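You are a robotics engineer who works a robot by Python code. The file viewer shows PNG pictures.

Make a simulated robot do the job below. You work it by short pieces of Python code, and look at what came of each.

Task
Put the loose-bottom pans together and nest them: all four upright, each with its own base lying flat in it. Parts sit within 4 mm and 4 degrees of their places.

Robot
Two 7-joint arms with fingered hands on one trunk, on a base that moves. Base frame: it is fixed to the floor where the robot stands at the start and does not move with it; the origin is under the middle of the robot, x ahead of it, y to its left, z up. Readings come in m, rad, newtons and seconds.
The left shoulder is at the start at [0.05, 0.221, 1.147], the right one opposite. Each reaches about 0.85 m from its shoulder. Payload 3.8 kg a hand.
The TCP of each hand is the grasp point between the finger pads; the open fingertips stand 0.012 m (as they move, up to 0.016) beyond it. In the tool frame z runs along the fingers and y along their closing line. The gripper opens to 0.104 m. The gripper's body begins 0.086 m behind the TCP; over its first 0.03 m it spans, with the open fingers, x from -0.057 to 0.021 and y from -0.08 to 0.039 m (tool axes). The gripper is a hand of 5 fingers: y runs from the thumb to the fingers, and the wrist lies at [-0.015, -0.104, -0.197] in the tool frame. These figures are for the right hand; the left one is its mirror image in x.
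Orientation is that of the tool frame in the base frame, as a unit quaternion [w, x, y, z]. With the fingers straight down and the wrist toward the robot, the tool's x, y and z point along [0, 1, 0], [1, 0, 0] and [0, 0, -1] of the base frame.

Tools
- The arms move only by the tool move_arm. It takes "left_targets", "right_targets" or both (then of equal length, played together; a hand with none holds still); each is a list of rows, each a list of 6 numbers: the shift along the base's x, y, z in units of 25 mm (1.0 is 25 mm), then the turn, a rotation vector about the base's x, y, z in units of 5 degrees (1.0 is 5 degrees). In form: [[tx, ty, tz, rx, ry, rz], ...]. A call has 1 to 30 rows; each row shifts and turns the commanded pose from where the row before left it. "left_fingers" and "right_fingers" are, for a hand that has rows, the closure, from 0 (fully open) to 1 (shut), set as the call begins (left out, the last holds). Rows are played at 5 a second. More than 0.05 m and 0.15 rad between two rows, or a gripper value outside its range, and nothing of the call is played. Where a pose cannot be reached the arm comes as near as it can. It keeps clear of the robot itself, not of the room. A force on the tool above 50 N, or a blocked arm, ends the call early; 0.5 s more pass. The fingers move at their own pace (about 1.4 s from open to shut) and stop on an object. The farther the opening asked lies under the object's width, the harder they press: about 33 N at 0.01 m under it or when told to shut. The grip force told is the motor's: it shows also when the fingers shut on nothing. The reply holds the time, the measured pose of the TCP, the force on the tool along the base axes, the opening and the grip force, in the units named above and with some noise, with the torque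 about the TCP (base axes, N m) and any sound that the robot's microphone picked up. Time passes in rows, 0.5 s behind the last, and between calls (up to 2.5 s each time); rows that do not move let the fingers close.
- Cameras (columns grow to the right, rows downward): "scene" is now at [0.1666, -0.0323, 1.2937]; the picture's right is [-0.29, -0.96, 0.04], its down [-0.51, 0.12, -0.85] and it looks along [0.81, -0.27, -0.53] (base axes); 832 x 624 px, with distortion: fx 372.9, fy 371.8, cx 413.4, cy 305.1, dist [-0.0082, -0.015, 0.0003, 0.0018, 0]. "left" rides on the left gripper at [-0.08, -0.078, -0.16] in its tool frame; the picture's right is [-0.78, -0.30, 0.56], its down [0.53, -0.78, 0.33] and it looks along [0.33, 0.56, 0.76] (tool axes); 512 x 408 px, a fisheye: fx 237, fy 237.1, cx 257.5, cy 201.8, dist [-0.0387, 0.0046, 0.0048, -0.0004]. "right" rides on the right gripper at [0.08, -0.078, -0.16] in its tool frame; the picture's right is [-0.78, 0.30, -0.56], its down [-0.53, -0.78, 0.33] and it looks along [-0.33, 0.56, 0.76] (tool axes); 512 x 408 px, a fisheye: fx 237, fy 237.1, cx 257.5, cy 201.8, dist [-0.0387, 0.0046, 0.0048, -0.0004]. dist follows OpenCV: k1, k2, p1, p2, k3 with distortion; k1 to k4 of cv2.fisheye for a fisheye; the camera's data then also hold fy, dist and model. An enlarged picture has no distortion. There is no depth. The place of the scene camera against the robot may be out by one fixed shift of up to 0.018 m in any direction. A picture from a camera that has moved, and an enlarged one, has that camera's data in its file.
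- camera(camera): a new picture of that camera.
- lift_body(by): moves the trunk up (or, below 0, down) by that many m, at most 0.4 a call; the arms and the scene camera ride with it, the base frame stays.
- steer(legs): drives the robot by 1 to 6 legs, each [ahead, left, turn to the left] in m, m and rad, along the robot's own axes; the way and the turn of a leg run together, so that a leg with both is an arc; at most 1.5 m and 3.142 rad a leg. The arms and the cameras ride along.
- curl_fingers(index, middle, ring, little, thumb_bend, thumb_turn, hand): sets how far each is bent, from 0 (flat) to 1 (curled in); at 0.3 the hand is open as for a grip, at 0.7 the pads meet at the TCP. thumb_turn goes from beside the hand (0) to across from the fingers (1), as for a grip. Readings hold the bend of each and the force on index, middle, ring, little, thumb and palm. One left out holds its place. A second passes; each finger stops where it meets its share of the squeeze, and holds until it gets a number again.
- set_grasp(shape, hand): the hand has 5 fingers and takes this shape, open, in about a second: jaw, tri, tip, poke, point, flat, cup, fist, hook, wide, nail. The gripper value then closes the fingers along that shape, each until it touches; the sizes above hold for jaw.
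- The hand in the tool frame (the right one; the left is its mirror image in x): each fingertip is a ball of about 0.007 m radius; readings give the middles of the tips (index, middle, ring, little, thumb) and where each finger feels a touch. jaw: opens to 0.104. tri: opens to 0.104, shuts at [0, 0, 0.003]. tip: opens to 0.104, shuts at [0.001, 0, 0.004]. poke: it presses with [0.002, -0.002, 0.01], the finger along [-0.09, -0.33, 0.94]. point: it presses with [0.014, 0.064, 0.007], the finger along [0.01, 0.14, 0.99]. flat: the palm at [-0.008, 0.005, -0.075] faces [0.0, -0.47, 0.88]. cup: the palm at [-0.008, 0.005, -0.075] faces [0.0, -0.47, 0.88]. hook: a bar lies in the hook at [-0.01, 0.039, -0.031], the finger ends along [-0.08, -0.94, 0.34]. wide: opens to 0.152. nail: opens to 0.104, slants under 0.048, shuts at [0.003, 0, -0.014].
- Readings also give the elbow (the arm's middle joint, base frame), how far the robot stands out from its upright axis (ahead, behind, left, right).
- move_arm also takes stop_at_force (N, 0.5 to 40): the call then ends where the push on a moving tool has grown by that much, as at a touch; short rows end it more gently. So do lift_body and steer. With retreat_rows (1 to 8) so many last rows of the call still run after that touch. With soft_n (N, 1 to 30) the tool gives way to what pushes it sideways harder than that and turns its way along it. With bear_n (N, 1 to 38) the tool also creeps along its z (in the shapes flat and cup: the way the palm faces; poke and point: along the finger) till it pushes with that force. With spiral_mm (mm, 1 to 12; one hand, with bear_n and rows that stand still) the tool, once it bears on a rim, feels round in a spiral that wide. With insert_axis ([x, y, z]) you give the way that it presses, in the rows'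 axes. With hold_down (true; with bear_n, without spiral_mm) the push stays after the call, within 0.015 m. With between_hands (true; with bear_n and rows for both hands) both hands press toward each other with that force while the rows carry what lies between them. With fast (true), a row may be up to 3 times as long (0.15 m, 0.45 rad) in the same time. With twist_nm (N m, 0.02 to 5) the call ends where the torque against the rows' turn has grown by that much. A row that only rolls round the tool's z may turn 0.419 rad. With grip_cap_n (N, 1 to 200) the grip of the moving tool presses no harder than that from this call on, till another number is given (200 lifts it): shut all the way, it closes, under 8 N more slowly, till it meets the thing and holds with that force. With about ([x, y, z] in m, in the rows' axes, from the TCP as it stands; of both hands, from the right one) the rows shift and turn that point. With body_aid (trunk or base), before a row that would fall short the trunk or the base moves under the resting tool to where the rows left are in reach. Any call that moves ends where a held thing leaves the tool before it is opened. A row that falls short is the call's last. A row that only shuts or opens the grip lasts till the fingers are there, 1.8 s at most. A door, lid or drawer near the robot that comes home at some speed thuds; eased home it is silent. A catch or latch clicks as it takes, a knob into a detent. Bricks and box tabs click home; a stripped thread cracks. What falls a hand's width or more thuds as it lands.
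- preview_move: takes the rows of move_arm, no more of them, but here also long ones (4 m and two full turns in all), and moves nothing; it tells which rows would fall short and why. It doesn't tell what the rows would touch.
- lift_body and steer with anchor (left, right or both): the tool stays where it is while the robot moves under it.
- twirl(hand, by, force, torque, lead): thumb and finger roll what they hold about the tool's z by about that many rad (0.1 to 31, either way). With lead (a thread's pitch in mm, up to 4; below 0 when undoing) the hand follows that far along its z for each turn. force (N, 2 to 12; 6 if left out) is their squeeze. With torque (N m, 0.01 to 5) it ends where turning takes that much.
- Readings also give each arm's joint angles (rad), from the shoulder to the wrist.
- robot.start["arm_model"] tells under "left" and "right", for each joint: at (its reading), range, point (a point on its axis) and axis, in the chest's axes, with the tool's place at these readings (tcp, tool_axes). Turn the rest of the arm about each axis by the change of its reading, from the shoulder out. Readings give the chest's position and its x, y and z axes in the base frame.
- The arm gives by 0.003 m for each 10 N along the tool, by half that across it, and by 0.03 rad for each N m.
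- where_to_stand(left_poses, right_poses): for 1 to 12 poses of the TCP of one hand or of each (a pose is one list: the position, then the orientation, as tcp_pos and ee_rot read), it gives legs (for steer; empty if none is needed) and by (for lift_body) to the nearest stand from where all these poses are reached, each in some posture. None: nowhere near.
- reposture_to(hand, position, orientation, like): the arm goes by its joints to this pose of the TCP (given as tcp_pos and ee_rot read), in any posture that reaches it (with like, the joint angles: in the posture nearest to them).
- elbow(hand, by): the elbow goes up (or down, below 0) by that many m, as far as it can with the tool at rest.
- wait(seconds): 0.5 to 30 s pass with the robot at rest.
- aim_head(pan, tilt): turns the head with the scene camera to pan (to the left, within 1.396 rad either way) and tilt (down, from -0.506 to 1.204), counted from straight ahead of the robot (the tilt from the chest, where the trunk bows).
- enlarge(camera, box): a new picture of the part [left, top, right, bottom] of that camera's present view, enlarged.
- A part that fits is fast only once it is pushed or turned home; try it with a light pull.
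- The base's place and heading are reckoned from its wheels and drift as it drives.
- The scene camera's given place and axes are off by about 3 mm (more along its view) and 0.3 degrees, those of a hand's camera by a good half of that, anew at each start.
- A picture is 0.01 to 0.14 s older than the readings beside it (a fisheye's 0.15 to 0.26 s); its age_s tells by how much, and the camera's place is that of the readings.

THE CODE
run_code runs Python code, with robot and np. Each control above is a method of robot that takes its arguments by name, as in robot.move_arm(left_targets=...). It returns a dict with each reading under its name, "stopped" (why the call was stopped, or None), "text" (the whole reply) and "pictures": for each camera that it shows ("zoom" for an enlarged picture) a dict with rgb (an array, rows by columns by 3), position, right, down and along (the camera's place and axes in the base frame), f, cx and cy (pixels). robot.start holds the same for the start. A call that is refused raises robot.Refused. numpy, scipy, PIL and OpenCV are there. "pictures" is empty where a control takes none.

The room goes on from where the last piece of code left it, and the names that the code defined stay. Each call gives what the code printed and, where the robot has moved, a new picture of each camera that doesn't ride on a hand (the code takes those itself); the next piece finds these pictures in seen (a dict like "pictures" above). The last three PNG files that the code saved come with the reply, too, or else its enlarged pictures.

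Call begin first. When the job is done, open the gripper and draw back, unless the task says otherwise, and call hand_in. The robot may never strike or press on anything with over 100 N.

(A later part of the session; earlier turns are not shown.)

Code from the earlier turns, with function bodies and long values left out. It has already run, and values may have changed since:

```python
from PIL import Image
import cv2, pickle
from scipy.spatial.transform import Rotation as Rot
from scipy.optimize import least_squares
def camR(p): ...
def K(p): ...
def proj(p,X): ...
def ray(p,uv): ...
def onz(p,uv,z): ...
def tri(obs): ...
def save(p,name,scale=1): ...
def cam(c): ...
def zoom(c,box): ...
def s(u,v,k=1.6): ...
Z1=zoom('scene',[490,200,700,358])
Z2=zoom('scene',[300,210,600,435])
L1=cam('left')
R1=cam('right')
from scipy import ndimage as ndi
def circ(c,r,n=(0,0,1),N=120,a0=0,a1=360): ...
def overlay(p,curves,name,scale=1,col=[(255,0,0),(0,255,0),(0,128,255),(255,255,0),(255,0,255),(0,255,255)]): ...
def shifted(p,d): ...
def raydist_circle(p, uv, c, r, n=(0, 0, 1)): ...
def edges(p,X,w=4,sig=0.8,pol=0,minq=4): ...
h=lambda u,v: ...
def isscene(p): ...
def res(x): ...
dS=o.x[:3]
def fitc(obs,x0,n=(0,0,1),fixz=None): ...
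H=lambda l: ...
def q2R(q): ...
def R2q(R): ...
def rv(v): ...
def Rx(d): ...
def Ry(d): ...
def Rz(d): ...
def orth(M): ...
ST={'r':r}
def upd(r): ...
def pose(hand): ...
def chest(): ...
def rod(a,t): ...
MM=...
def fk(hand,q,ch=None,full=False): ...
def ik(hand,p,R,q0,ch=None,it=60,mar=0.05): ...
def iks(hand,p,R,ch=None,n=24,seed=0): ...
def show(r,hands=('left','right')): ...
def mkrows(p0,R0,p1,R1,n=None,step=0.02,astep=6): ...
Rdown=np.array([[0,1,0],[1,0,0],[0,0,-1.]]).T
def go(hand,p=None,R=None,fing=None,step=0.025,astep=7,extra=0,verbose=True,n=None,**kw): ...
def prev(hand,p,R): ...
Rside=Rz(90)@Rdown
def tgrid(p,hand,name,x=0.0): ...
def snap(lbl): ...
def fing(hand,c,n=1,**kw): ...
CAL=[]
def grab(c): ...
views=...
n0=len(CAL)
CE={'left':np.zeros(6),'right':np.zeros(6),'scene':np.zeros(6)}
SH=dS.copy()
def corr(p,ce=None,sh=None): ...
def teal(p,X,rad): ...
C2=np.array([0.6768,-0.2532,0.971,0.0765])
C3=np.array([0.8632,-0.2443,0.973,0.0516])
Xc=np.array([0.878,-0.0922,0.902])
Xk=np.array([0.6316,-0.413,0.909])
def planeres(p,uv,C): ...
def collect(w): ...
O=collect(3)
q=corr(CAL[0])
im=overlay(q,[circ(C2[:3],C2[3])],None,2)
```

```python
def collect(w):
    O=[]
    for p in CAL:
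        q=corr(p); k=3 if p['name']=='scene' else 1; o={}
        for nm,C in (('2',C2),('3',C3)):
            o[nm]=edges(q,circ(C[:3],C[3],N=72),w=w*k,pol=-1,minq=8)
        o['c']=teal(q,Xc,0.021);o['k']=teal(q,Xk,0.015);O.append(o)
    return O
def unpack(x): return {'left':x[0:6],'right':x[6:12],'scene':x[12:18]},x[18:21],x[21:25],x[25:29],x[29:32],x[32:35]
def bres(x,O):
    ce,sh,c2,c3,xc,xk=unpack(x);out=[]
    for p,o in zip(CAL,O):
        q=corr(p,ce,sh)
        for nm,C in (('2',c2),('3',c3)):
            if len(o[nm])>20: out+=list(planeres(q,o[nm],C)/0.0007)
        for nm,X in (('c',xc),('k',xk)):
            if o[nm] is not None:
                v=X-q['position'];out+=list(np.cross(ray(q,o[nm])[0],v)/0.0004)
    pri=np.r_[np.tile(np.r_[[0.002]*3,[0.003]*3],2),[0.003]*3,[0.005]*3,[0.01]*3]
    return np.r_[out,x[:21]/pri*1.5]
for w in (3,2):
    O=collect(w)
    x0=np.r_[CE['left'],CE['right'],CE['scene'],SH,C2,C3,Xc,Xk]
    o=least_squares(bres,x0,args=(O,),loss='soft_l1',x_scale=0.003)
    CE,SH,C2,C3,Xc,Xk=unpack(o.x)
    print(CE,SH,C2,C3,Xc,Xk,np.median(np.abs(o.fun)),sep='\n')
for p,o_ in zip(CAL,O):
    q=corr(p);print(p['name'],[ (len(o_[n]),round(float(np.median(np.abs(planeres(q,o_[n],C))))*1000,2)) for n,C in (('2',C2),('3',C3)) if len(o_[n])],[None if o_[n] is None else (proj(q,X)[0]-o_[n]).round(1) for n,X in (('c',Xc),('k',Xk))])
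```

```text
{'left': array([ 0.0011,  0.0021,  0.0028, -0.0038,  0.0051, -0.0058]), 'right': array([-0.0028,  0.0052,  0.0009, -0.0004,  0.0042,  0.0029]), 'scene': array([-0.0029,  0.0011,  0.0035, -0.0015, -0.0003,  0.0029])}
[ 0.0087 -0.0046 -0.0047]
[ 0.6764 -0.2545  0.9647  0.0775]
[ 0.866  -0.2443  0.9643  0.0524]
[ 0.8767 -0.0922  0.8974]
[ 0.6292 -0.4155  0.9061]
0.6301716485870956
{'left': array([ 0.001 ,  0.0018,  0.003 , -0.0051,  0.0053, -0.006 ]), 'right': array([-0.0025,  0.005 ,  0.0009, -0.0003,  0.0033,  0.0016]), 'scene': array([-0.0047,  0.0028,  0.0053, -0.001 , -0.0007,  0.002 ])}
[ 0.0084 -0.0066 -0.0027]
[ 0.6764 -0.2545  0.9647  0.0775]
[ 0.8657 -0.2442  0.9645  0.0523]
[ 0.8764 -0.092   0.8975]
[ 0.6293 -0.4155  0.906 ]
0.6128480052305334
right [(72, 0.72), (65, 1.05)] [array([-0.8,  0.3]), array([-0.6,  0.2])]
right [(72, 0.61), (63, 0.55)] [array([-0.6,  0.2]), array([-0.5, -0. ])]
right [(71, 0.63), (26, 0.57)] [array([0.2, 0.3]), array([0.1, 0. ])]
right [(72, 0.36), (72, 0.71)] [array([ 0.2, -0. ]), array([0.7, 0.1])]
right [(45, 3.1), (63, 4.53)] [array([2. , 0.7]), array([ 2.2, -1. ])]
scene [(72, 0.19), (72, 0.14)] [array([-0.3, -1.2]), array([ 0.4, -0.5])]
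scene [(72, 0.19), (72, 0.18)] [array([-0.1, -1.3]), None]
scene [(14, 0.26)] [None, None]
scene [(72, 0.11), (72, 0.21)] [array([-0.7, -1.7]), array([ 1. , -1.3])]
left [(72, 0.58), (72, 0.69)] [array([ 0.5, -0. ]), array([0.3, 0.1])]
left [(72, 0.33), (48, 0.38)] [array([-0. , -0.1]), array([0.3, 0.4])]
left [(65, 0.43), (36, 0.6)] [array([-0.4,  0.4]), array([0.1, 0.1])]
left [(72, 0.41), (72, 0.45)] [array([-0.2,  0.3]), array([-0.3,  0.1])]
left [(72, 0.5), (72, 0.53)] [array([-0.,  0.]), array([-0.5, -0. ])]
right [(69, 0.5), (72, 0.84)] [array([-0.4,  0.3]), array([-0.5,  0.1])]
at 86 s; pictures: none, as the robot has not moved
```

```python
del CAL[4]
upd(robot.set_grasp(shape='poke',hand='right'))
Rp=Rz(60)@Rdown
def tipw(hand,i=0):
    p,R=pose(hand);return p+R@np.array(ST['r'][hand+'_fingertips'][i])
go('right',[0.68,-0.34,1.16],Rp,verbose=False)
off=Rp@np.array(ST['r']['right_fingertips'][0])
go('right',np.array([0.6764,-0.2545,0.995])-off,Rp,verbose=False)
go('right',np.array([0.6764,-0.2545,0.96])-off,Rp,step=0.01)
```

```text
t 94.6 stopped: None
right p [ 0.6802 -0.2563  0.9628] F [-0.2, 0.3, 0.1] T [0.03, 0.04, -0.01] w 0.0001 g 0.1 ff [0.0, 0.1, 0.0, 0.0, 0.1, 0.1] q [1.145, 0.618, -1.473, 1.485, 1.368, -0.752, -0.229]
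  >> right joints allow a turn about the tool's z of: [2.967, -1.222]
   err mm [ 0.4 -1.1 -0.5] deg [ 0.   0.  -0.3]
at 95 s; pictures: scene
```

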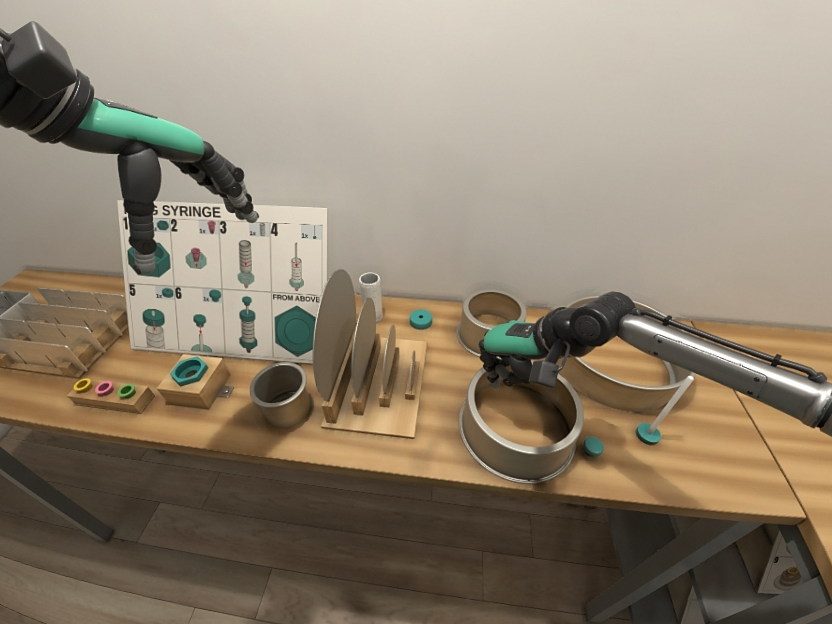

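```python
def G(c): return corr(grab(c))
def Zm(c,box):
    p=dict(zoom(c,box));p['name']=c;return corr(p)
def Zat(X,half=0.13,c='scene'):
    p=G(c);u=proj(p,X)[0];w=half/((np.array(X)-p['position'])@p['along'])*p['f'];H_,W_=p['rgb'].shape[:2];k=H_/W_
    w=min(w,W_/2-1);u=np.array([np.clip(u[0],w,W_-w),np.clip(u[1],w*k,H_-w*k)])
    return Zm(c,[u[0]-w,u[1]-w*k,u[0]+w,u[1]+w*k])
Za=Zat([0.66,-0.33,0.93],0.25)
overlay(Za,[circ(C2[:3],C2[3]),circ(C3[:3],C3[3]),[Xk,Xc,tipw('right')]],'o.png')
Rr=G('right');overlay(Rr,[circ(C2[:3],C2[3]),circ(C3[:3],C3[3]),[Xk,Xc,tipw('right')]],'r.png',2)
print(ST['r']['text'])
```

```text
t: 94.6
left_tcp_pos: [0.5607, 0.0823, 1.2687]
left_ee_rot: [-0.001, 0.82, 0.572, 0.0]
left_ft_force: [0.6, -0.1, 0.1]
left_wrist_torque: [0.01, -0.06, 0.03]
left_width: 0.1039
left_grip_force: 0.0
left_shape: jaw
left_bend: [0.3, 0.3, 0.3, 0.3, 0.3, 0.97]
left_finger forces: [0.1, 0.0, 0.0, 0.1, 0.0, 0.1]
left_fingertips: [[-0.0065, 0.0583, 0.0034], [0.0116, 0.0587, 0.0042], [0.0286, 0.0594, -0.0004], [0.0432, 0.057, -0.0194], [0.0003, -0.0588, 0.0022]]
left_joint angles: [0.838, 1.545, -0.391, 2.175, 1.627, -1.323, 0.295]
left_elbow: [0.2126, 0.2939, 1.3429]
right_tcp_pos: [0.6802, -0.2563, 0.9628]
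right_ee_rot: [0.0, 0.261, 0.965, 0.0]
right_ft_force: [-0.2, 0.3, 0.1]
right_wrist_torque: [0.03, 0.04, -0.01]
right_width: 0.0001
right_grip_force: 0.1
right_shape: poke
right_bend: [0.71, 0.93, 0.95, 0.96, 1.0, 1.0]
right_finger forces: [0.0, 0.1, 0.0, 0.0, 0.1, 0.1]
right_fingertips: [[0.0025, 0.0009, 0.0025], [-0.0085, -0.0022, -0.0477], [-0.0254, -0.0068, -0.0544], [-0.0378, -0.0094, -0.0616], [0.0059, -0.0032, -0.0409]]
right_joint angles: [1.145, 0.618, -1.473, 1.485, 1.368, -0.752, -0.229]
right_elbow: [0.4155, -0.5855, 1.2303]
right joints allow a turn about the tool's z of: [2.967, -1.222]
trunk travel left (down, up): [-0.405, 0.051]
robot x, y, heading: [0.1686, -0.2199, 0.002]
stands out: [0.577, 0.36, 0.58, 0.436]
chest position: [0.1415, -0.2197, 1.3348]
chest axes: [[1.0, 0.0044, -0.0084], [-0.0044, 1.0, -0.0001], [0.0084, 0.0001, 1.0]]
head pan, tilt: [0.199, 0.7]
at 95 s; pictures: o.png, r.png
```

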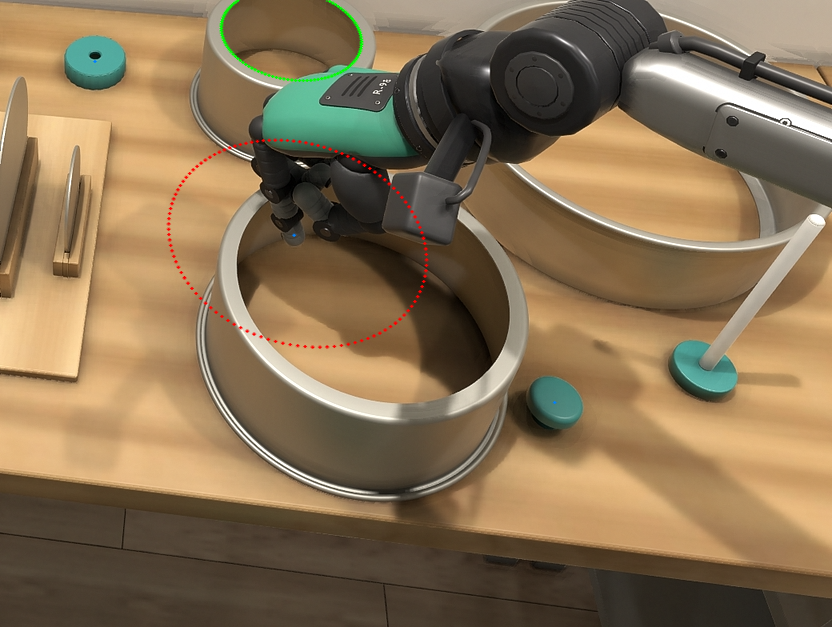

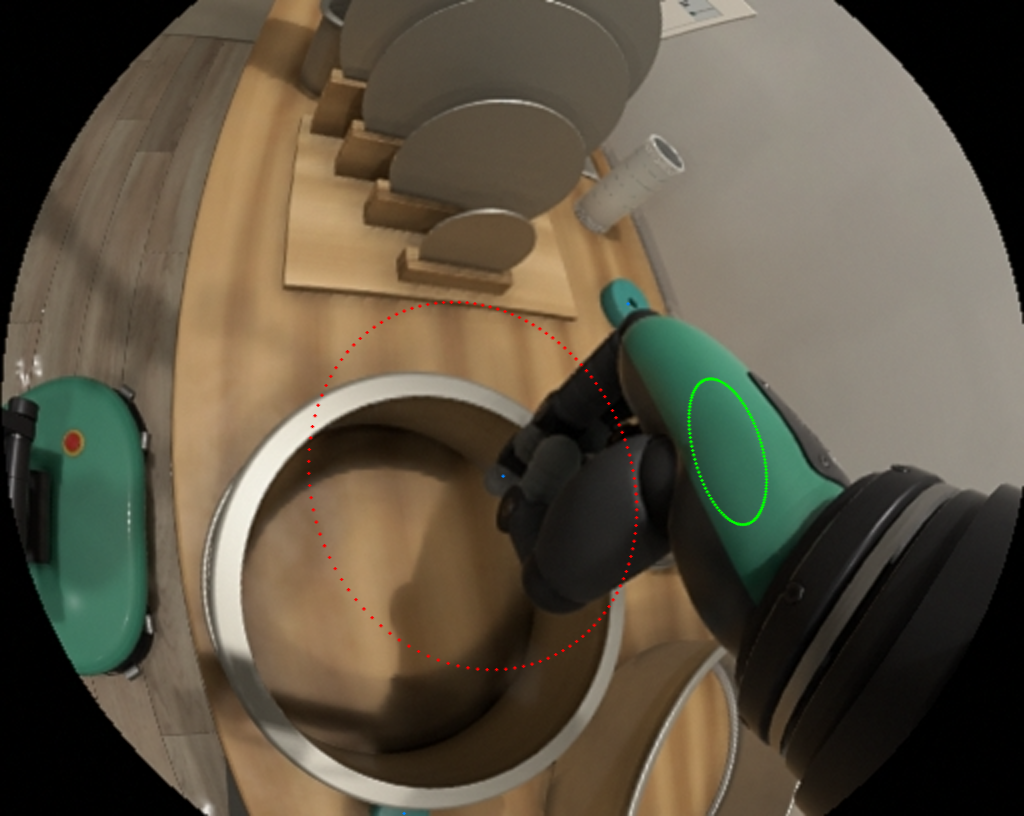

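```python
def fitedge(pics,C,n=(0,0,1),pol=-1,ws=(8,4,2),free=(0,1),N=90,minq=8,a0=0,a1=360,ret=False):
    C=np.array(C,float);free=list(free)
    for w in ws:
        obs=[(p,edges(p,circ(C[:3],C[3],n,N=N,a0=a0,a1=a1),w=w*max(1,p['f']/400),pol=pol,minq=minq)) for p in pics]
        obs=[(p,e) for p,e in obs if len(e)>3]
        def f(x):
            c=C.copy();c[free]=x
            return np.concatenate([raydist_circle(p,e,c[:3],c[3],n)/p['f']*np.linalg.norm(c[:3]-p['position'])*1000 for p,e in obs])
        o=least_squares(f,C[free],loss='cauchy',f_scale=0.5,x_scale=0.01);C[free]=o.x
    return C,round(float(np.median(np.abs(o.fun))),2),len(o.fun)
go('right',pose('right')[0]+[0,0,0.06],verbose=False)
X=onz(Za,[(238,270),(508,310),(400,403)],C2[2]);print(X)
c=least_squares(lambda x:np.hypot(*(X[:,:2]-x).T)-C2[3],[0.65,-0.3]).x;print(c)
Za=Zat([0.66,-0.33,0.93],0.2)
C2n,e,n=fitedge([Za],[c[0],c[1],C2[2],C2[3]]);print(C2n,e,n)
off=Rp@np.array(ST['r']['right_fingertips'][0])
tp=np.array([C2n[0],C2n[1]+0.082,0.985])
go('right',tp-off,Rp,verbose=False)
r=go('right',tp-off-[0,0,0.025],Rp,step=0.002,stop_at_force=1.5);print('tip',tipw('right'))
r=upd(robot.wait(seconds=1));show(r,('right',));print('tip',tipw('right'))
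```

```text
[[ 0.6424 -0.2225  0.9647]
 [ 0.6457 -0.3756  0.9647]
 [ 0.5753 -0.3129  0.9647]]
[ 0.6517 -0.2989]
[ 0.6516 -0.2987  0.9647  0.0775] 0.23 90
t 98.6 stopped: stopped in row 7 (right hand): the force on the tool changed by as much as was asked; the commanded pose now lies on the row's line, as far along as the tool got
right p [ 0.6542 -0.2178  0.9762] F [-0.1, -0.3, -0.7] T [0.02, 0.0, -0.01] w 0.0001 g 0.0 ff [0.1, 0.0, 0.0, 0.0, 0.1, 0.1] q [1.161, 0.586, -1.491, 1.583, 1.258, -0.777, -0.054]
  >> right joints allow a turn about the tool's z of: [3.142, -1.571]
  >> stopped in row 7 (right hand): the force on the tool changed by as much as was asked; the commanded pose now lies on the row's line, as far along as the tool got
   err mm [ 0.9  0.9 13.7] deg [0.2 0.2 0.2]
tip [ 0.6501 -0.2179  0.9742]
t 99.6 stopped: None
right p [ 0.6539 -0.2183  0.9767] F [-0.2, -0.3, 0.9] T [0.0, 0.0, 0.03] w 0.0001 g 0.1 ff [1.4, 0.1, 0.0, 0.1, 0.0, 0.1] q [1.162, 0.586, -1.491, 1.583, 1.258, -0.778, -0.054]
tip [ 0.6519 -0.2163  0.9746]
at 100 s; pictures: scene, 105_zoom.png
```

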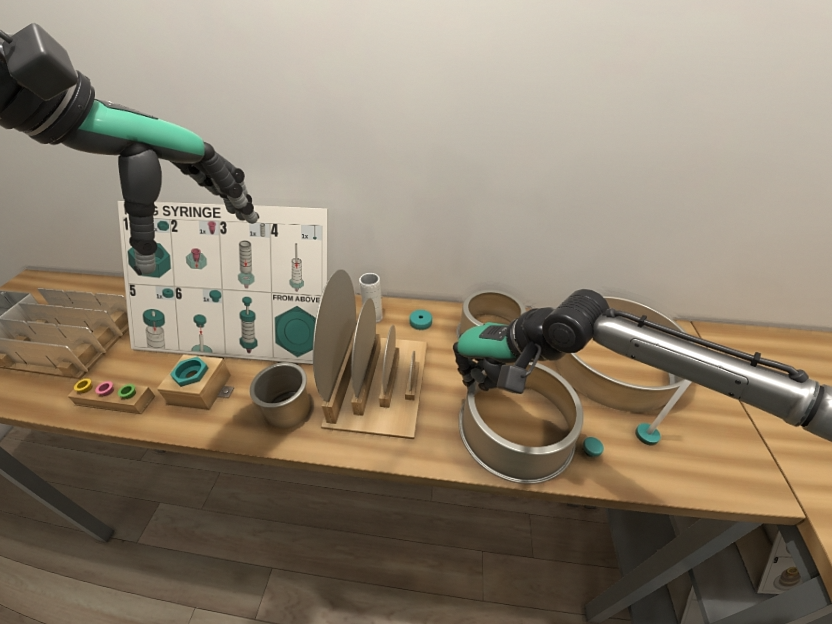

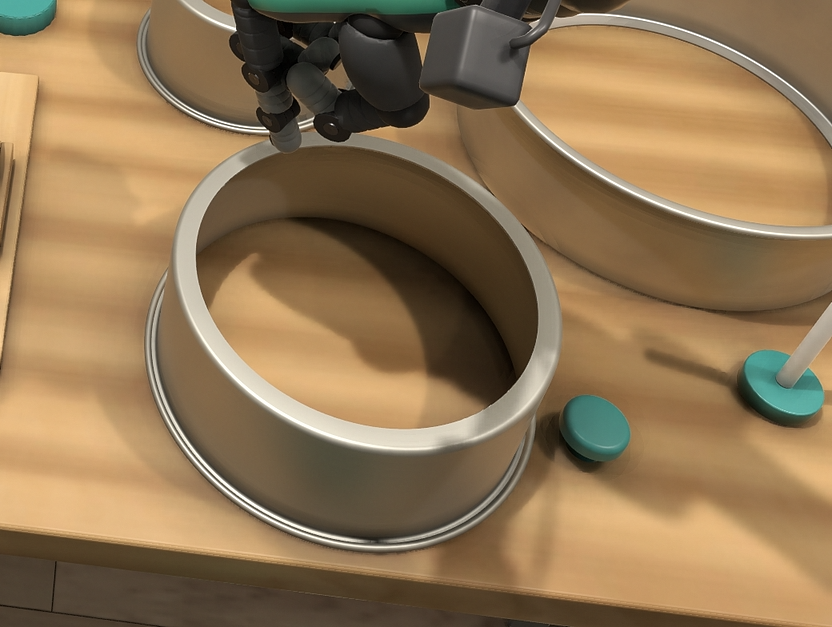

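```python
go('right',pose('right')[0]+[0,0,0.02],verbose=False)
tp=np.array([C2n[0]-0.015,C2n[1]+0.0,0.99])
go('right',tp-off,Rp,verbose=False)
go('right',tp-off-[0,0,0.07],Rp,step=0.01,stop_at_force=3)
r=go('right',tp-off-[0,0,0.105],Rp,step=0.002,stop_at_force=2);print('tip',tipw('right'))
r=upd(robot.wait(seconds=1));show(r,('right',));print('tip',tipw('right'))
go('right',pose('right')[0]+[0,0,0.15],verbose=False)
```

```text
t 104.9 stopped: None
right p [ 0.6399 -0.3015  0.9224] F [0.2, -0.2, 1.2] T [0.02, -0.02, 0.0] w 0.0001 g 0.0 ff [0.1, 0.1, 0.0, 0.0, 0.0, 0.0] q [1.045, 0.782, -1.494, 1.621, 1.326, -0.661, -0.253]
  >> right joints allow a turn about the tool's z of: [3.316, -2.443]
   err mm [ 1.6 -0.8 -0.1] deg [-0.1  0.  -0. ]
t 108.2 stopped: stopped in row 14 (right hand): the force on the tool changed by as much as was asked; the commanded pose now lies on the row's line, as far along as the tool got
right p [ 0.6381 -0.3012  0.9015] F [-0.5, 0.9, 1.0] T [0.0, -0.03, 0.01] w 0.0001 g 0.1 ff [0.8, 0.0, 0.1, 0.1, 0.1, 0.0] q [1.011, 0.757, -1.499, 1.574, 1.319, -0.627, -0.279]
  >> right joints allow a turn about the tool's z of: [3.491, -1.92]
  >> stopped in row 14 (right hand): the force on the tool changed by as much as was asked; the commanded pose now lies on the row's line, as far along as the tool got
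   err mm [-0.2 -0.5 14. ] deg [ 0.  0. -0.]
tip [ 0.6365 -0.3004  0.8981]
t 109.2 stopped: None
right p [ 0.6381 -0.3012  0.9015] F [-0.1, -0.8, 0.8] T [0.01, 0.04, 0.02] w 0.0001 g 0.1 ff [0.9, 0.0, 0.0, 0.1, 0.0, 0.1] q [1.011, 0.757, -1.499, 1.574, 1.319, -0.627, -0.279]
tip [ 0.6365 -0.3004  0.8981]
at 111 s; pictures: scene
```

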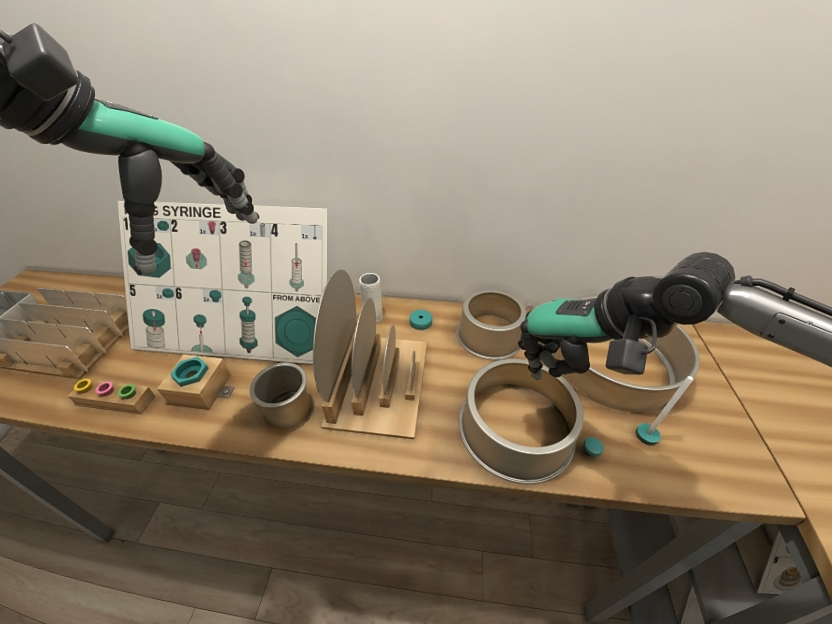

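```python
ZT=0.891
O=collect(2)
x0=np.r_[CE['left'],CE['right'],CE['scene'],SH,C2,C3,Xc,Xk]
o=least_squares(lambda x:np.r_[bres(x,O),np.repeat((x[[23,27]]-0.967)/0.0005,30)],x0,loss='soft_l1',x_scale=0.003)
CE,SH,C2,C3,Xc,Xk=unpack(o.x);print(CE,SH,C2,C3,Xc,Xk,np.median(np.abs(o.fun)),sep='\n')
def ik_n(hand,p,R,q0,ch=None):
    # IK with a null-space push away from the joint limits
    m=MM[hand];q,e=ik(hand,p,R,q0,ch);mid=m['rng'].mean(1);hw=(m['rng'][:,1]-m['rng'][:,0])/2
    for _ in range(3):
        pp,RR,P,A=fk(hand,q,ch,True);J=np.vstack([np.cross(A,pp-P).T,0.3*A.T]);n=np.linalg.svd(J)[2][-1]
        g=-((q-mid)/hw)**5/hw; q2,e2=ik(hand,p,R,q+np.clip(0.3*(g@n),-.04,.04)*n,ch)
        if e2<=max(e,3e-4): q,e=q2,e2
    return q,e
def interp(p0,R0,p1,R1,t): return np.array(p0)*(1-t)+np.array(p1)*t, rv(Rot.from_matrix(R1@R0.T).as_rotvec()*t)@R0
def sim(hand,poses,q=None,ch=None,n=10,pr=True):
    q=np.array(ST['r'][hand+'_joint angles'] if q is None else q);m=MM[hand];p0,R0=fk(hand,q,ch);worst=9
    for p1,R1 in poses:
        em=0;mm=9
        for t in np.linspace(0,1,n+1)[1:]:
            q,e=ik_n(hand,*interp(p0,R0,p1,R1,t),q,ch);em=max(em,e);mm=min(mm,np.minimum(q-m['rng'][:,0],m['rng'][:,1]-q).min())
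        P=fk(hand,q,ch,True)[2]
        if pr: print(hand,np.array(p1).round(3),'err',round(em,4),'margin',round(mm,2),'q',q.round(2),'elbow',P[3].round(2),'wrist',P[5].round(2))
        p0,R0=p1,R1
    return q
def prevs(hand,poses):
    p0,R0=pose(hand);rows=[];n=30//len(poses)
    for p1,R1 in poses: rows+=mkrows(p0,R0,p1,R1,n=n);p0,R0=np.array(p1),R1
    print(n,'rows each:',robot.preview_move(**{hand+'_targets':rows})['text'].split('\n')[0])
RsideL=Rz(-90)@Rdown
cen=np.array([0.55,-0.23,1.28])
PR=[(C2n[:3]+[0,0.085,0.05],Rside),(C2n[:3]+[0,0.085,-0.04],Rside),(C2n[:3]+[-0.03,0.085,0.2],Rside),(cen+[0,0,0.085],Rx(90)@Rside)]
sim('right',PR);prevs('right',PR)
PL=[(cen+[0,0.12,-0.085],Rx(-90)@RsideL),(cen+[0,0,-0.085],Rx(-90)@RsideL),(np.array([0.65,-0.17,1.15]),RsideL),(np.array([0.67,-0.17,0.93]),RsideL)]
sim('left',PL);prevs('left',PL)
```

```text
{'left': array([-0.0006,  0.0011,  0.0024, -0.0052,  0.0068, -0.0054]), 'right': array([ 0.0017,  0.0022,  0.001 , -0.0037, -0.0053, -0.0007]), 'scene': array([-0.004 ,  0.002 ,  0.0048, -0.0021, -0.0005,  0.0028])}
[ 0.0093 -0.0056 -0.0014]
[ 0.6765 -0.2542  0.967   0.0774]
[ 0.8652 -0.244   0.9669  0.0521]
[ 0.876  -0.0921  0.8994]
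[ 0.6297 -0.4153  0.9076]
0.4752678073916986
right [ 0.652 -0.214  1.015] err 0.0 margin 0.72 q [ 1.15  0.48 -1.31  1.38  1.65 -1.08 -0.83] elbow [ 0.43 -0.55  1.23] wrist [ 0.67 -0.32  1.21]
right [ 0.652 -0.214  0.925] err 0.0001 margin 0.8 q [ 0.99  0.4  -1.28  1.21  1.59 -1.   -0.99] elbow [ 0.42 -0.53  1.19] wrist [ 0.67 -0.32  1.12]
right [ 0.622 -0.214  1.165] err 0.0 margin 0.7 q [ 1.3   0.54 -1.14  1.61  1.69 -1.31 -0.58] elbow [ 0.44 -0.57  1.28] wrist [ 0.64 -0.32  1.36]
right [ 0.55  -0.23   1.365] err 0.0002 margin 0.48 q [ 0.36  0.29 -0.2   1.98  2.38 -0.92 -1.17] elbow [ 0.3  -0.52  1.08] wrist [ 0.57 -0.43  1.26]
7 rows each: every row is in reach
left [ 0.55  -0.11   1.195] err 0.1974 margin 0.05 q [ 2.44  2.33 -2.52  2.35  2.81 -1.02 -1.42] elbow [0.07 0.23 1.18] wrist [0.39 0.18 1.23]
left [ 0.55  -0.23   1.195] err 0.2491 margin 0.05 q [ 2.38  2.12 -2.52  2.46  2.81 -0.81 -1.45] elbow [0.1  0.26 1.22] wrist [0.4  0.13 1.26]
left [ 0.65 -0.17  1.15] err 0.2253 margin 0.05 q [ 1.46  0.66 -1.37  1.52  1.91 -1.21 -0.78] elbow [0.43 0.16 1.31] wrist [ 0.66 -0.07  1.35]
left [ 0.67 -0.17  0.93] err 0.0 margin 0.82 q [ 1.06  0.48 -1.35  1.16  1.75 -1.01 -1.13] elbow [0.42 0.11 1.21] wrist [ 0.68 -0.07  1.13]
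7 rows each: every row is in reach
at 111 s; pictures: scene
```

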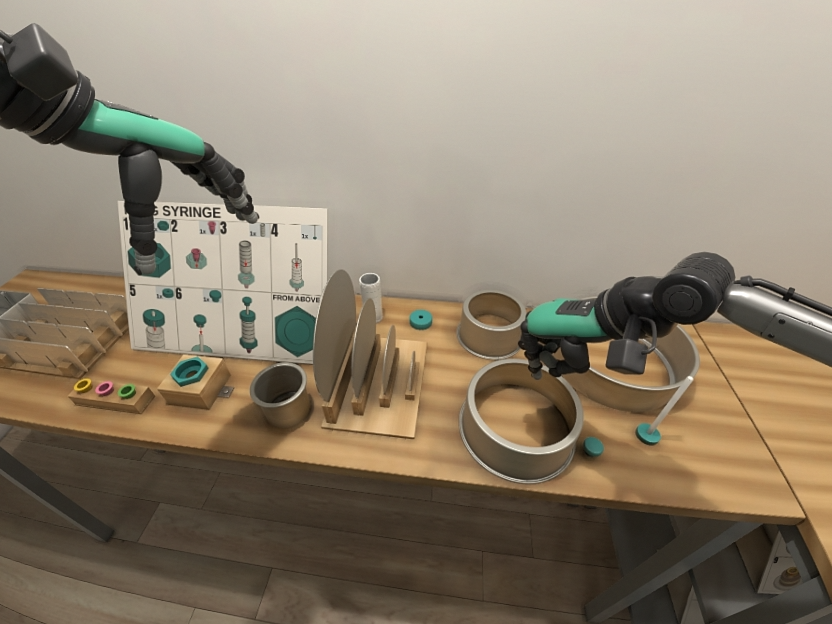

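```python
for cen,b in [((0.56,-0.23,1.38),90),((0.56,-0.23,1.38),105),((0.56,-0.23,1.34),115),((0.60,-0.25,1.34),105)]:
    cen=np.array(cen);Rb=Rx(b);up=Rb@[0,1,0];ax=Rb@[0,0,-1]
    print('---',cen,b)
    q=sim('right',PR[:3],pr=False); sim('right',[(cen+0.085*up,Rb@Rside)],q=q)
    RL=Rx(b-180)@RsideL
    q=np.array([1.06,0.48,-1.35,1.16,1.75,-1.01,-1.13])
    sim('left',[(np.array([0.65,-0.17,1.15]),RsideL),(cen-0.085*up,RL),(cen-0.085*up+0.1*ax,RL)],q=q)
```

```text
--- [ 0.56 -0.23  1.38] 90
right [ 0.56  -0.23   1.465] err 0.0001 margin 0.55 q [ 0.62  0.3  -0.21  1.96  2.3  -0.79 -0.91] elbow [ 0.37 -0.52  1.12] wrist [ 0.58 -0.43  1.36]
left [ 0.65 -0.17  1.15] err 0.0 margin 0.7 q [ 1.33  0.62 -1.19  1.52  1.79 -1.31 -0.75] elbow [0.43 0.15 1.28] wrist [ 0.66 -0.07  1.35]
left [ 0.56  -0.23   1.295] err 0.0002 margin 0.42 q [ 0.29  0.26 -0.29  1.84  2.44 -1.01 -1.39] elbow [0.29 0.07 1.07] wrist [ 0.57 -0.03  1.19]
left [ 0.56  -0.13   1.295] err 0.0002 margin 0.45 q [ 0.23  0.18  0.06  1.83  2.35 -1.29 -1.16] elbow [0.27 0.06 1.06] wrist [0.57 0.07 1.19]
--- [ 0.56 -0.23  1.38] 105
right [ 0.56  -0.252  1.462] err 0.0002 margin 0.46 q [ 0.47  0.1  -0.12  1.96  2.4  -0.83 -1.1 ] elbow [ 0.34 -0.46  1.09] wrist [ 0.58 -0.42  1.31]
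left [ 0.65 -0.17  1.15] err 0.0 margin 0.7 q [ 1.33  0.62 -1.19  1.52  1.79 -1.31 -0.75] elbow [0.43 0.15 1.28] wrist [ 0.66 -0.07  1.35]
left [ 0.56  -0.208  1.298] err 0.0002 margin 0.46 q [ 0.42  0.52 -0.33  1.92  2.4  -0.95 -1.21] elbow [0.31 0.14 1.11] wrist [0.57 0.01 1.25]
left [ 0.56  -0.111  1.324] err 0.0002 margin 0.49 q [ 0.36  0.39  0.06  1.88  2.28 -1.28 -0.96] elbow [0.3  0.12 1.09] wrist [0.57 0.11 1.27]
--- [ 0.56 -0.23  1.34] 115
right [ 0.56  -0.266  1.417] err 0.0002 margin 0.33 q [ 0.31 -0.04 -0.09  1.91  2.53 -0.97 -1.3 ] elbow [ 0.3  -0.43  1.07] wrist [ 0.58 -0.4   1.24]
left [ 0.65 -0.17  1.15] err 0.0 margin 0.7 q [ 1.33  0.62 -1.19  1.52  1.79 -1.31 -0.75] elbow [0.43 0.15 1.28] wrist [ 0.66 -0.07  1.35]
left [ 0.56  -0.194  1.263] err 0.0002 margin 0.47 q [ 0.46  0.67 -0.4   1.92  2.39 -0.97 -1.2 ] elbow [0.3  0.18 1.13] wrist [0.57 0.03 1.25]
left [ 0.56  -0.103  1.305] err 0.0001 margin 0.5 q [ 0.4   0.55  0.    1.88  2.27 -1.29 -0.95] elbow [0.3  0.15 1.12] wrist [0.57 0.12 1.29]
--- [ 0.6  -0.25  1.34] 105
right [ 0.6   -0.272  1.422] err 0.0002 margin 0.39 q [ 0.48  0.09 -0.07  1.77  2.47 -1.   -1.19] elbow [ 0.34 -0.46  1.09] wrist [ 0.62 -0.44  1.27]
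left [ 0.65 -0.17  1.15] err 0.0 margin 0.7 q [ 1.33  0.62 -1.19  1.52  1.79 -1.31 -0.75] elbow [0.43 0.15 1.28] wrist [ 0.66 -0.07  1.35]
left [ 0.6   -0.228  1.258] err 0.0002 margin 0.49 q [ 0.48  0.41 -0.39  1.7   2.37 -1.03 -1.32] elbow [0.33 0.11 1.1 ] wrist [ 0.61 -0.01  1.21]
left [ 0.6   -0.131  1.284] err 0.0001 margin 0.52 q [ 0.42  0.34 -0.04  1.7   2.25 -1.31 -1.11] elbow [0.32 0.1  1.1 ] wrist [0.61 0.09 1.23]
at 111 s; pictures: none, as the robot has not moved
```

```python
upd(robot.set_grasp(shape='jaw',hand='right'))
upd(robot.aim_head(pan=-0.05,tilt=0.85))
g2=np.array([C2n[0]-0.003,C2n[1]+0.0885,0.927])
go('right',g2+[0,0,0.085],Rside,fing=0.4,extra=4)
Za=Zat([0.66,-0.27,0.95],0.18)
C2n,e,n=fitedge([Za,G('right')],[C2n[0],C2n[1],0.967,0.0774]);print(C2n,e,n)
overlay(Za,[circ(C2n[:3],C2n[3]),[tipw('right',i) for i in range(5)]],'o.png');print([tipw('right',i) for i in range(5)])
```

```text
t 115.0 stopped: None
right p [ 0.6496 -0.2082  1.0124] F [-0.6, -1.1, 0.6] T [0.01, 0.04, 0.03] w 0.0617 g 0.0 ff [0.0, 0.1, 0.0, 0.0, 0.0, 0.0] q [1.18, 0.482, -1.363, 1.393, 1.676, -1.049, -0.819]
  >> right joints allow a turn about the tool's z of: [3.665, -1.222]
   err mm [1.  2.  0.4] deg [-0.3  0.1  0.1]
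[ 0.6514 -0.2982  0.967   0.0774] 0.22 160
[array([ 0.6436, -0.1695,  1.0082]), array([ 0.6605, -0.1709,  1.0072]), array([ 0.678, -0.169,  1.012]), array([ 0.6926, -0.1688,  1.0241]), array([ 0.6488, -0.2471,  1.0091])]
at 115 s; pictures: scene, o.png
```

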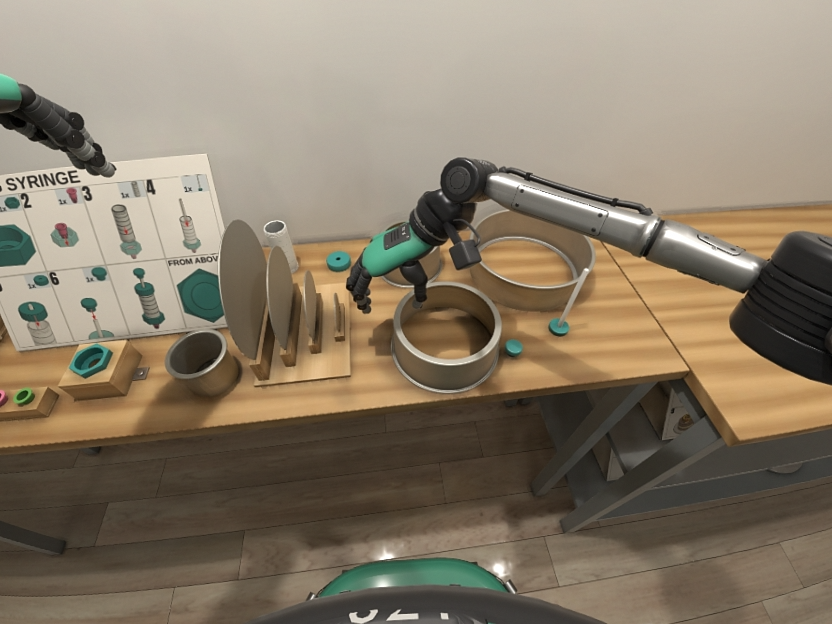

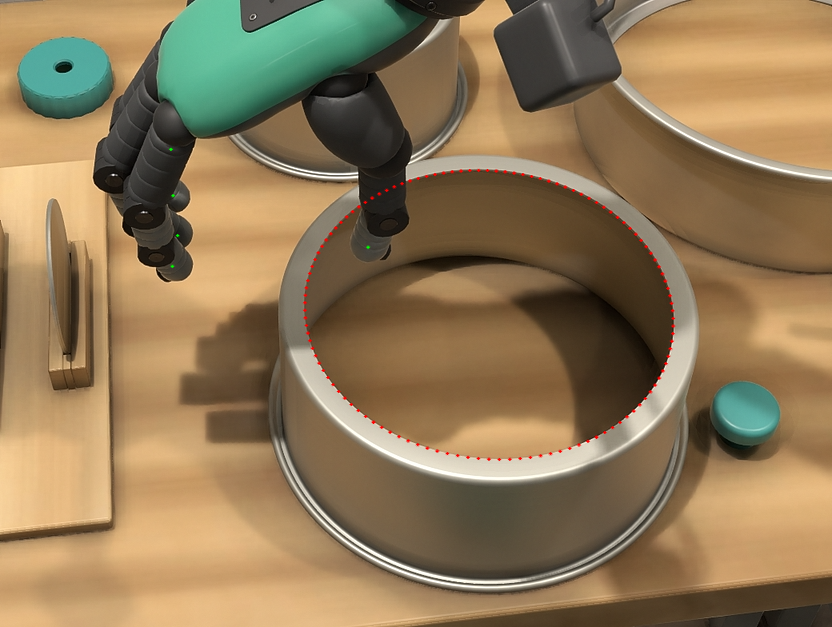

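```python
r=upd(robot.wait(seconds=3));F0=np.array(r['right_ft_force']);T0=np.array(r['right_wrist_torque']);print(F0,T0)
go('right',g2+[0,-0.001,0],Rside,step=0.015,stop_at_force=5)
fing('right',0.8,4);r=fing('right',1.0,6);show(r,('right',));print(r['right_fingertips'])
go('right',pose('right')[0]+[0,0.004,0.04],step=0.008)
r=upd(robot.wait(seconds=3));show(r,('right',));print(r['right_fingertips'])
Za=Zat([0.66,-0.27,0.98],0.18);save(Za,'o.png');save(G('right'),'r.png',1.6)
```

```text
[ 0.4  0.8 -0.3] [0.02 0.01 0.01]
t 121.8 stopped: None
right p [ 0.6476 -0.2121  0.926 ] F [0.3, 0.2, 0.4] T [0.0, 0.03, -0.01] w 0.0617 g 0.0 ff [0.0, 0.0, 0.1, 0.0, 0.1, 0.1] q [1.054, 0.424, -1.395, 1.239, 1.672, -0.942, -0.976]
  >> right joints allow a turn about the tool's z of: [3.316, -0.873]
   err mm [-1.  -0.9 -1. ] deg [0.2 0.1 0.1]
t 125.9 stopped: None
right p [ 0.6475 -0.2122  0.926 ] F [0.8, -0.4, -0.4] T [0.05, 0.07, 0.03] w 0.0001 g 32.8 ff [19.5, 8.4, 2.9, 0.0, 31.3, 0.0] q [1.054, 0.424, -1.393, 1.239, 1.676, -0.942, -0.979]
  >> right joints allow a turn about the tool's z of: [3.316, -0.873]
[[0.0064, 0.0051, 0.0054], [-0.0134, 0.0043, 0.0046], [-0.0266, -0.0017, -0.0003], [-0.0429, 0.0014, -0.0129], [0.0008, -0.0046, 0.0012]]
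t 127.6 stopped: None
right p [ 0.6481 -0.2093  0.9678] F [0.2, -0.4, -2.0] T [0.16, -0.03, 0.01] w 0.0001 g 32.7 ff [20.3, 8.5, 1.2, 0.0, 30.9, 0.0] q [1.127, 0.457, -1.4, 1.326, 1.684, -0.976, -0.892]
  >> right joints allow a turn about the tool's z of: [3.491, -1.047]
   err mm [ 0.6 -1.1  1.8] deg [-0.  -0.1 -0.1]
t 130.6 stopped: None
right p [ 0.6479 -0.209   0.9676] F [-0.6, 0.4, -2.3] T [0.17, -0.03, 0.0] w 0.0001 g 32.6 ff [21.0, 8.6, 1.5, 0.0, 31.2, 0.0] q [1.127, 0.457, -1.401, 1.326, 1.684, -0.977, -0.892]
[[0.0065, 0.0056, 0.005], [-0.0087, 0.003, 0.0044], [-0.0283, -0.0016, -0.0007], [-0.0429, 0.0014, -0.0129], [0.0015, -0.0055, 0.002]]
at 131 s; pictures: scene, o.png, r.png
```

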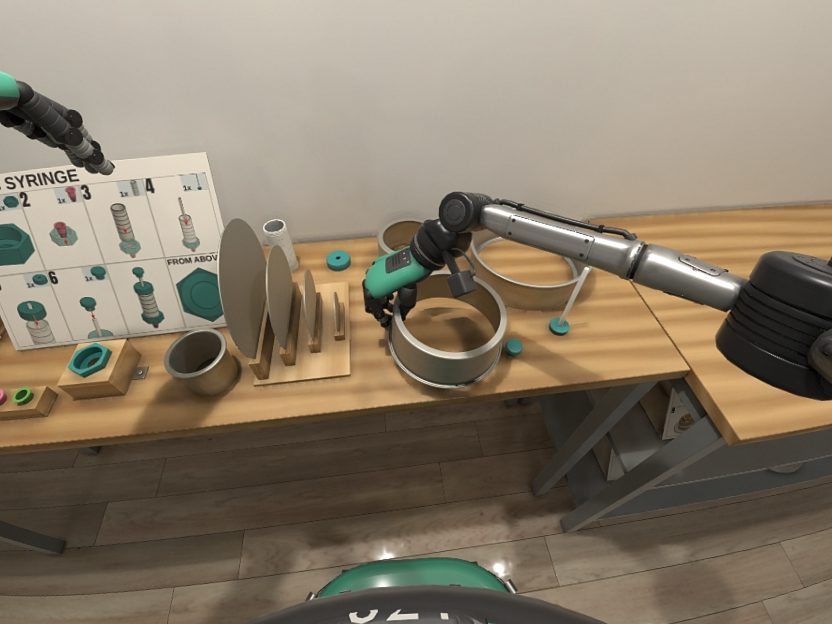

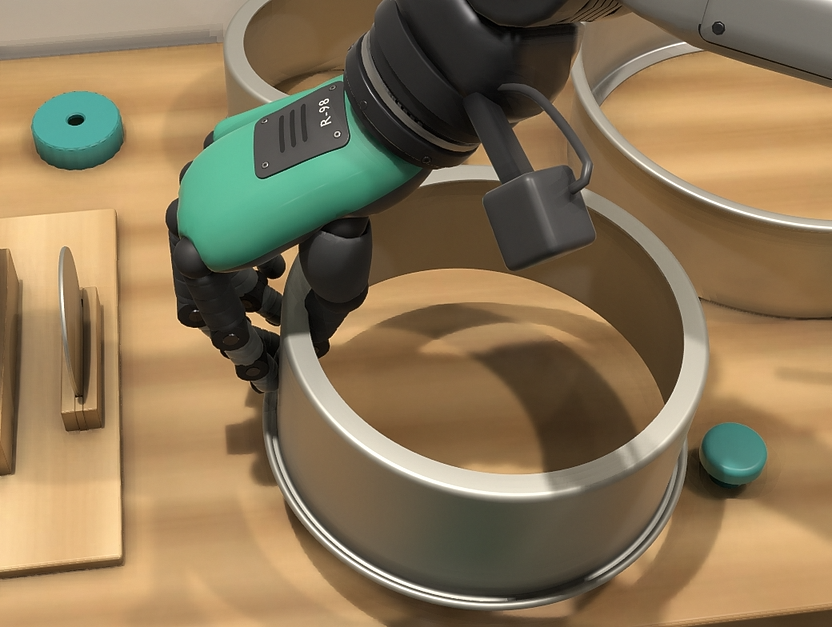

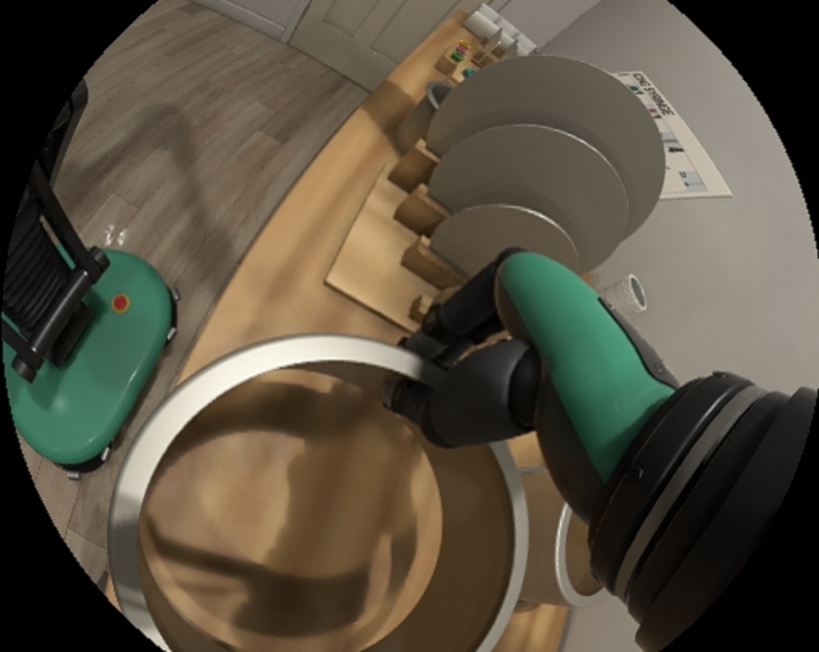

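```python
def fit5(pics,c,n,r,pol=-1,ws=(10,5,3,2),minq=8,freer=False,N=120,mask=None):
    c=np.array(c,float);n=np.array(n,float)/np.linalg.norm(n)
    for w in ws:
        obs=[(p,edges(p,circ(c,r,n,N=N),w=w*max(1,p['f']/400),pol=pol,minq=minq)) for p in pics]
        obs=[(p,e) for p,e in obs if len(e)>3]
        c,n,r,md,cnt=fitpts(obs,c,n,r,freer,loss='cauchy')
    return c,n,r,md,cnt
def fitpts(obs,c,n,r,freer=False,loss='soft_l1'):
    c=np.array(c,float);n=np.array(n,float)/np.linalg.norm(n)
    u=np.cross(n,[0.3,0.5,0.8]);u/=np.linalg.norm(u);v=np.cross(n,u)
    def un(x):
        nn=n+(u*x[3]+v*x[4])*10;return c+x[:3],nn/np.linalg.norm(nn),r+(x[5] if freer else 0)
    def f(x):
        cc,nn,rr=un(x)
        return np.r_[np.concatenate([raydist_circle(p,np.array(e,float),cc,rr,nn)/p['f']*np.linalg.norm(cc-p['position'])*1000 for p,e in obs]),x*3]
    o=least_squares(f,np.zeros(6),loss=loss,f_scale=0.5,x_scale=0.01)
    return (*un(o.x),round(float(np.median(np.abs(o.fun))),2),len(o.fun))
Rr=G('right')
c,n,_,md,cnt=fit5([Za,Rr],[0.651,-0.295,1.005],[0,-0.05,1],0.0774);print(c,n,md,cnt)
p,R=pose('right');hc,hn=R.T@(c-p),R.T@n;print(hc,hn)
go('right',[0.62,-0.21,1.16],Rside,step=0.02,verbose=False)
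cen=np.array([0.56,-0.23,1.36]);Rh=Rx(98)@Rside
go('right',cen-Rh@(hc-0.038*hn),Rh,step=0.02,astep=5)
upd(robot.aim_head(pan=0,tilt=0.5));print(ST['r']['right_fingertips'])
```

```text
[ 0.6401 -0.2991  1.0026] [-0.0237 -0.0517  0.9984] 0.15 164
[ 0.0083 -0.0899 -0.0355] [ 0.0259 -0.0456 -0.9986]
t 137.5 stopped: None
right p [ 0.5664 -0.2436  1.4479] F [-0.8, 0.0, -2.8] T [-0.02, -0.02, 0.01] w 0.0001 g 32.8 ff [20.5, 7.1, 2.2, 0.1, 31.5, 0.1] q [0.52, 0.271, -0.192, 1.953, 2.457, -0.791, -1.101]
  >> right joints allow a turn about the tool's z of: [1.222, -2.618]
   err mm [-0.9  1.1  1. ] deg [-0.6  0.4 -0.4]
[[0.0065, 0.0043, 0.0042], [-0.0087, 0.003, 0.0044], [-0.0274, -0.0003, -0.0003], [-0.0429, 0.0014, -0.0129], [0.0015, -0.0055, 0.002]]
at 139 s; pictures: scene
```

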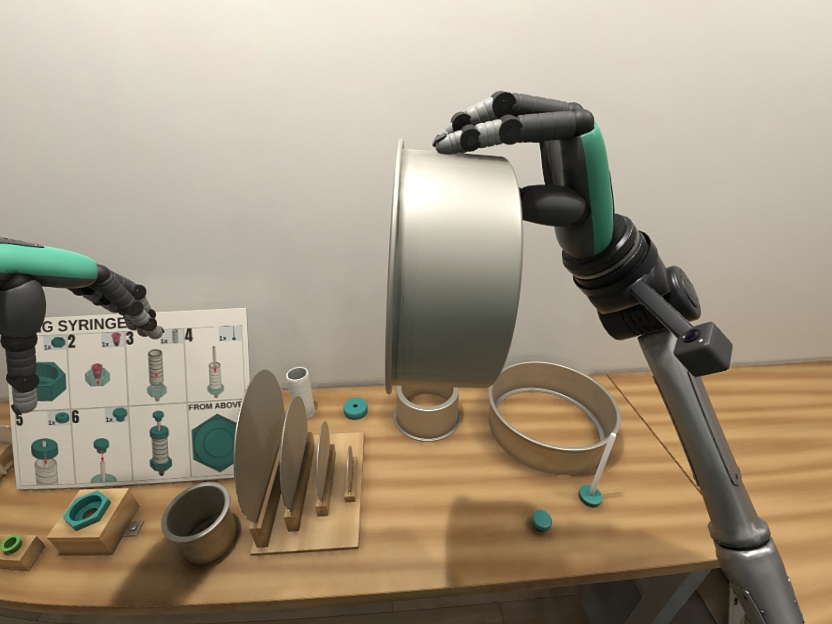

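```python
p,R=pose('right');c,n,_,md,cnt=fit5([G('right')],p+R@hc,R@hn,0.0774);print(c,n,md,cnt,p+R@hc,R@hn)
hc,hn=R.T@(c-p),R.T@n
def frame(z,yhint):
    z=np.array(z,float)/np.linalg.norm(z);y=np.array(yhint,float)-z*(z@yhint);y/=np.linalg.norm(y);return np.c_[np.cross(y,z),y,z]
RL=frame(n,[0,0,1.]);rimc=c-0.076*n
gL=rimc+0.045*n-RL[:,1]*0.0855+RL[:,0]*(-0.008)
print(gL,RL)
PL=[(np.array([0.58,-0.02,1.27]),Rz(-60)@Rdown),(np.array([0.58,-0.04,1.28]),Rx(-30)@RsideL),(gL-0.10*n,RL)]
sim('left',PL);prevs('left',PL)
```

```text
[ 0.5643 -0.2773  1.359 ] [-0.0037 -0.9989 -0.0477] 0.11 63 [ 0.5576 -0.268   1.3544] [-0.0309 -0.9839 -0.1761]
[ 0.5564 -0.2422  1.2751] [[ 1.     -0.0002 -0.0037]
 [-0.0037 -0.0477 -0.9989]
 [-0.      0.9989 -0.0477]]
left [ 0.58 -0.02  1.27] err 0.0 margin 0.35 q [ 1.13  1.09 -0.63  1.98  1.74 -1.51 -0.22] elbow [0.33 0.25 1.29] wrist [0.54 0.08 1.47]
left [ 0.58 -0.04  1.28] err 0.0 margin 0.54 q [ 0.85  1.02 -0.44  1.75  2.26 -1.43 -0.93] elbow [0.32 0.24 1.25] wrist [0.59 0.15 1.4 ]
left [ 0.557 -0.142  1.28 ] err 0.0001 margin 0.47 q [ 0.21  0.26 -0.02  1.84  2.39 -1.25 -1.22] elbow [0.27 0.08 1.06] wrist [0.57 0.06 1.18]
10 rows each: every row is in reach
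at 139 s; pictures: scene
```

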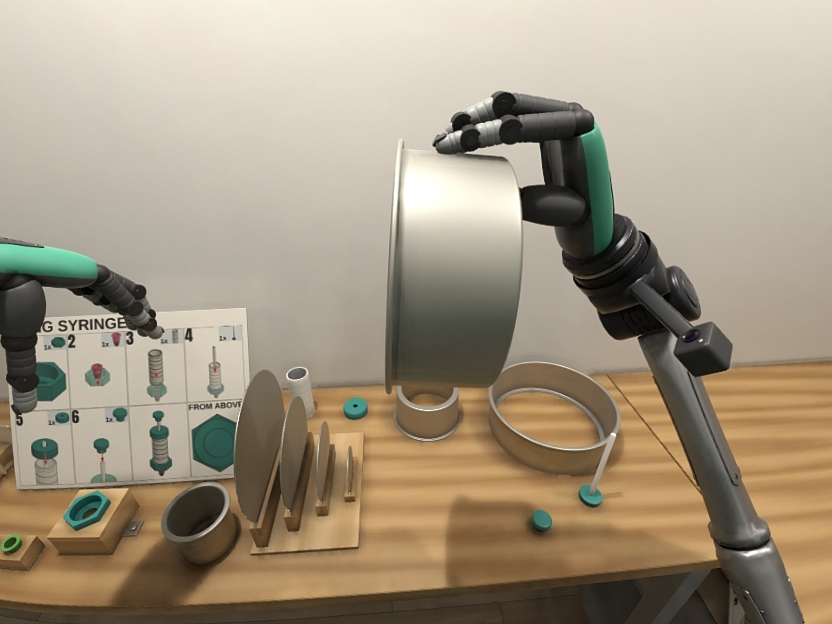

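```python
go('right',pose('right')[0]+[0,0,0.03],step=0.01,verbose=False)
gL=gL+[0,0,0.03];PL[2]=(gL-0.10*n,RL)
for p_,R_ in PL: r=go('left',p_,R_,fing=0.45,verbose=False)
show(r);upd(robot.wait(seconds=0.5))
p,R=pose('right');Lc=G('left');Sc=G('scene')
c,n,_,md,cnt=fit5([G('right')],p+R@hc,R@hn,0.0774);print(c,n,md,cnt)
cur=[circ(c,0.0774,n),circ(c-0.075*n,0.091,n),[tipw('left',i) for i in range(5)]]
overlay(Lc,cur,'l.png',2);overlay(Sc,cur,'o.png',1.3)
```

```text
t 145.7 stopped: None
left p [ 0.5566 -0.143   1.3099] F [-0.1, -0.2, -0.4] T [0.0, -0.01, -0.03] w 0.057 g 0.1 ff [0.1, 0.0, 0.0, 0.0, 0.0, 0.0] q [0.262, 0.361, -0.072, 1.878, 2.471, -1.155, -1.222]
right p [ 0.567  -0.2456  1.4786] F [-0.3, -0.1, -1.8] T [0.01, -0.02, -0.01] w 0.0001 g 33.7 ff [20.1, 5.7, 2.9, 0.0, 30.3, 0.0] q [0.593, 0.288, -0.209, 1.955, 2.466, -0.728, -1.059]
  >> left joints allow a turn about the tool's z of: [2.269, -1.396]
[ 0.5661 -0.2729  1.3974] [-0.0608 -0.9977  0.0289] 0.16 65
at 146 s; pictures: scene, l.png, o.png
```

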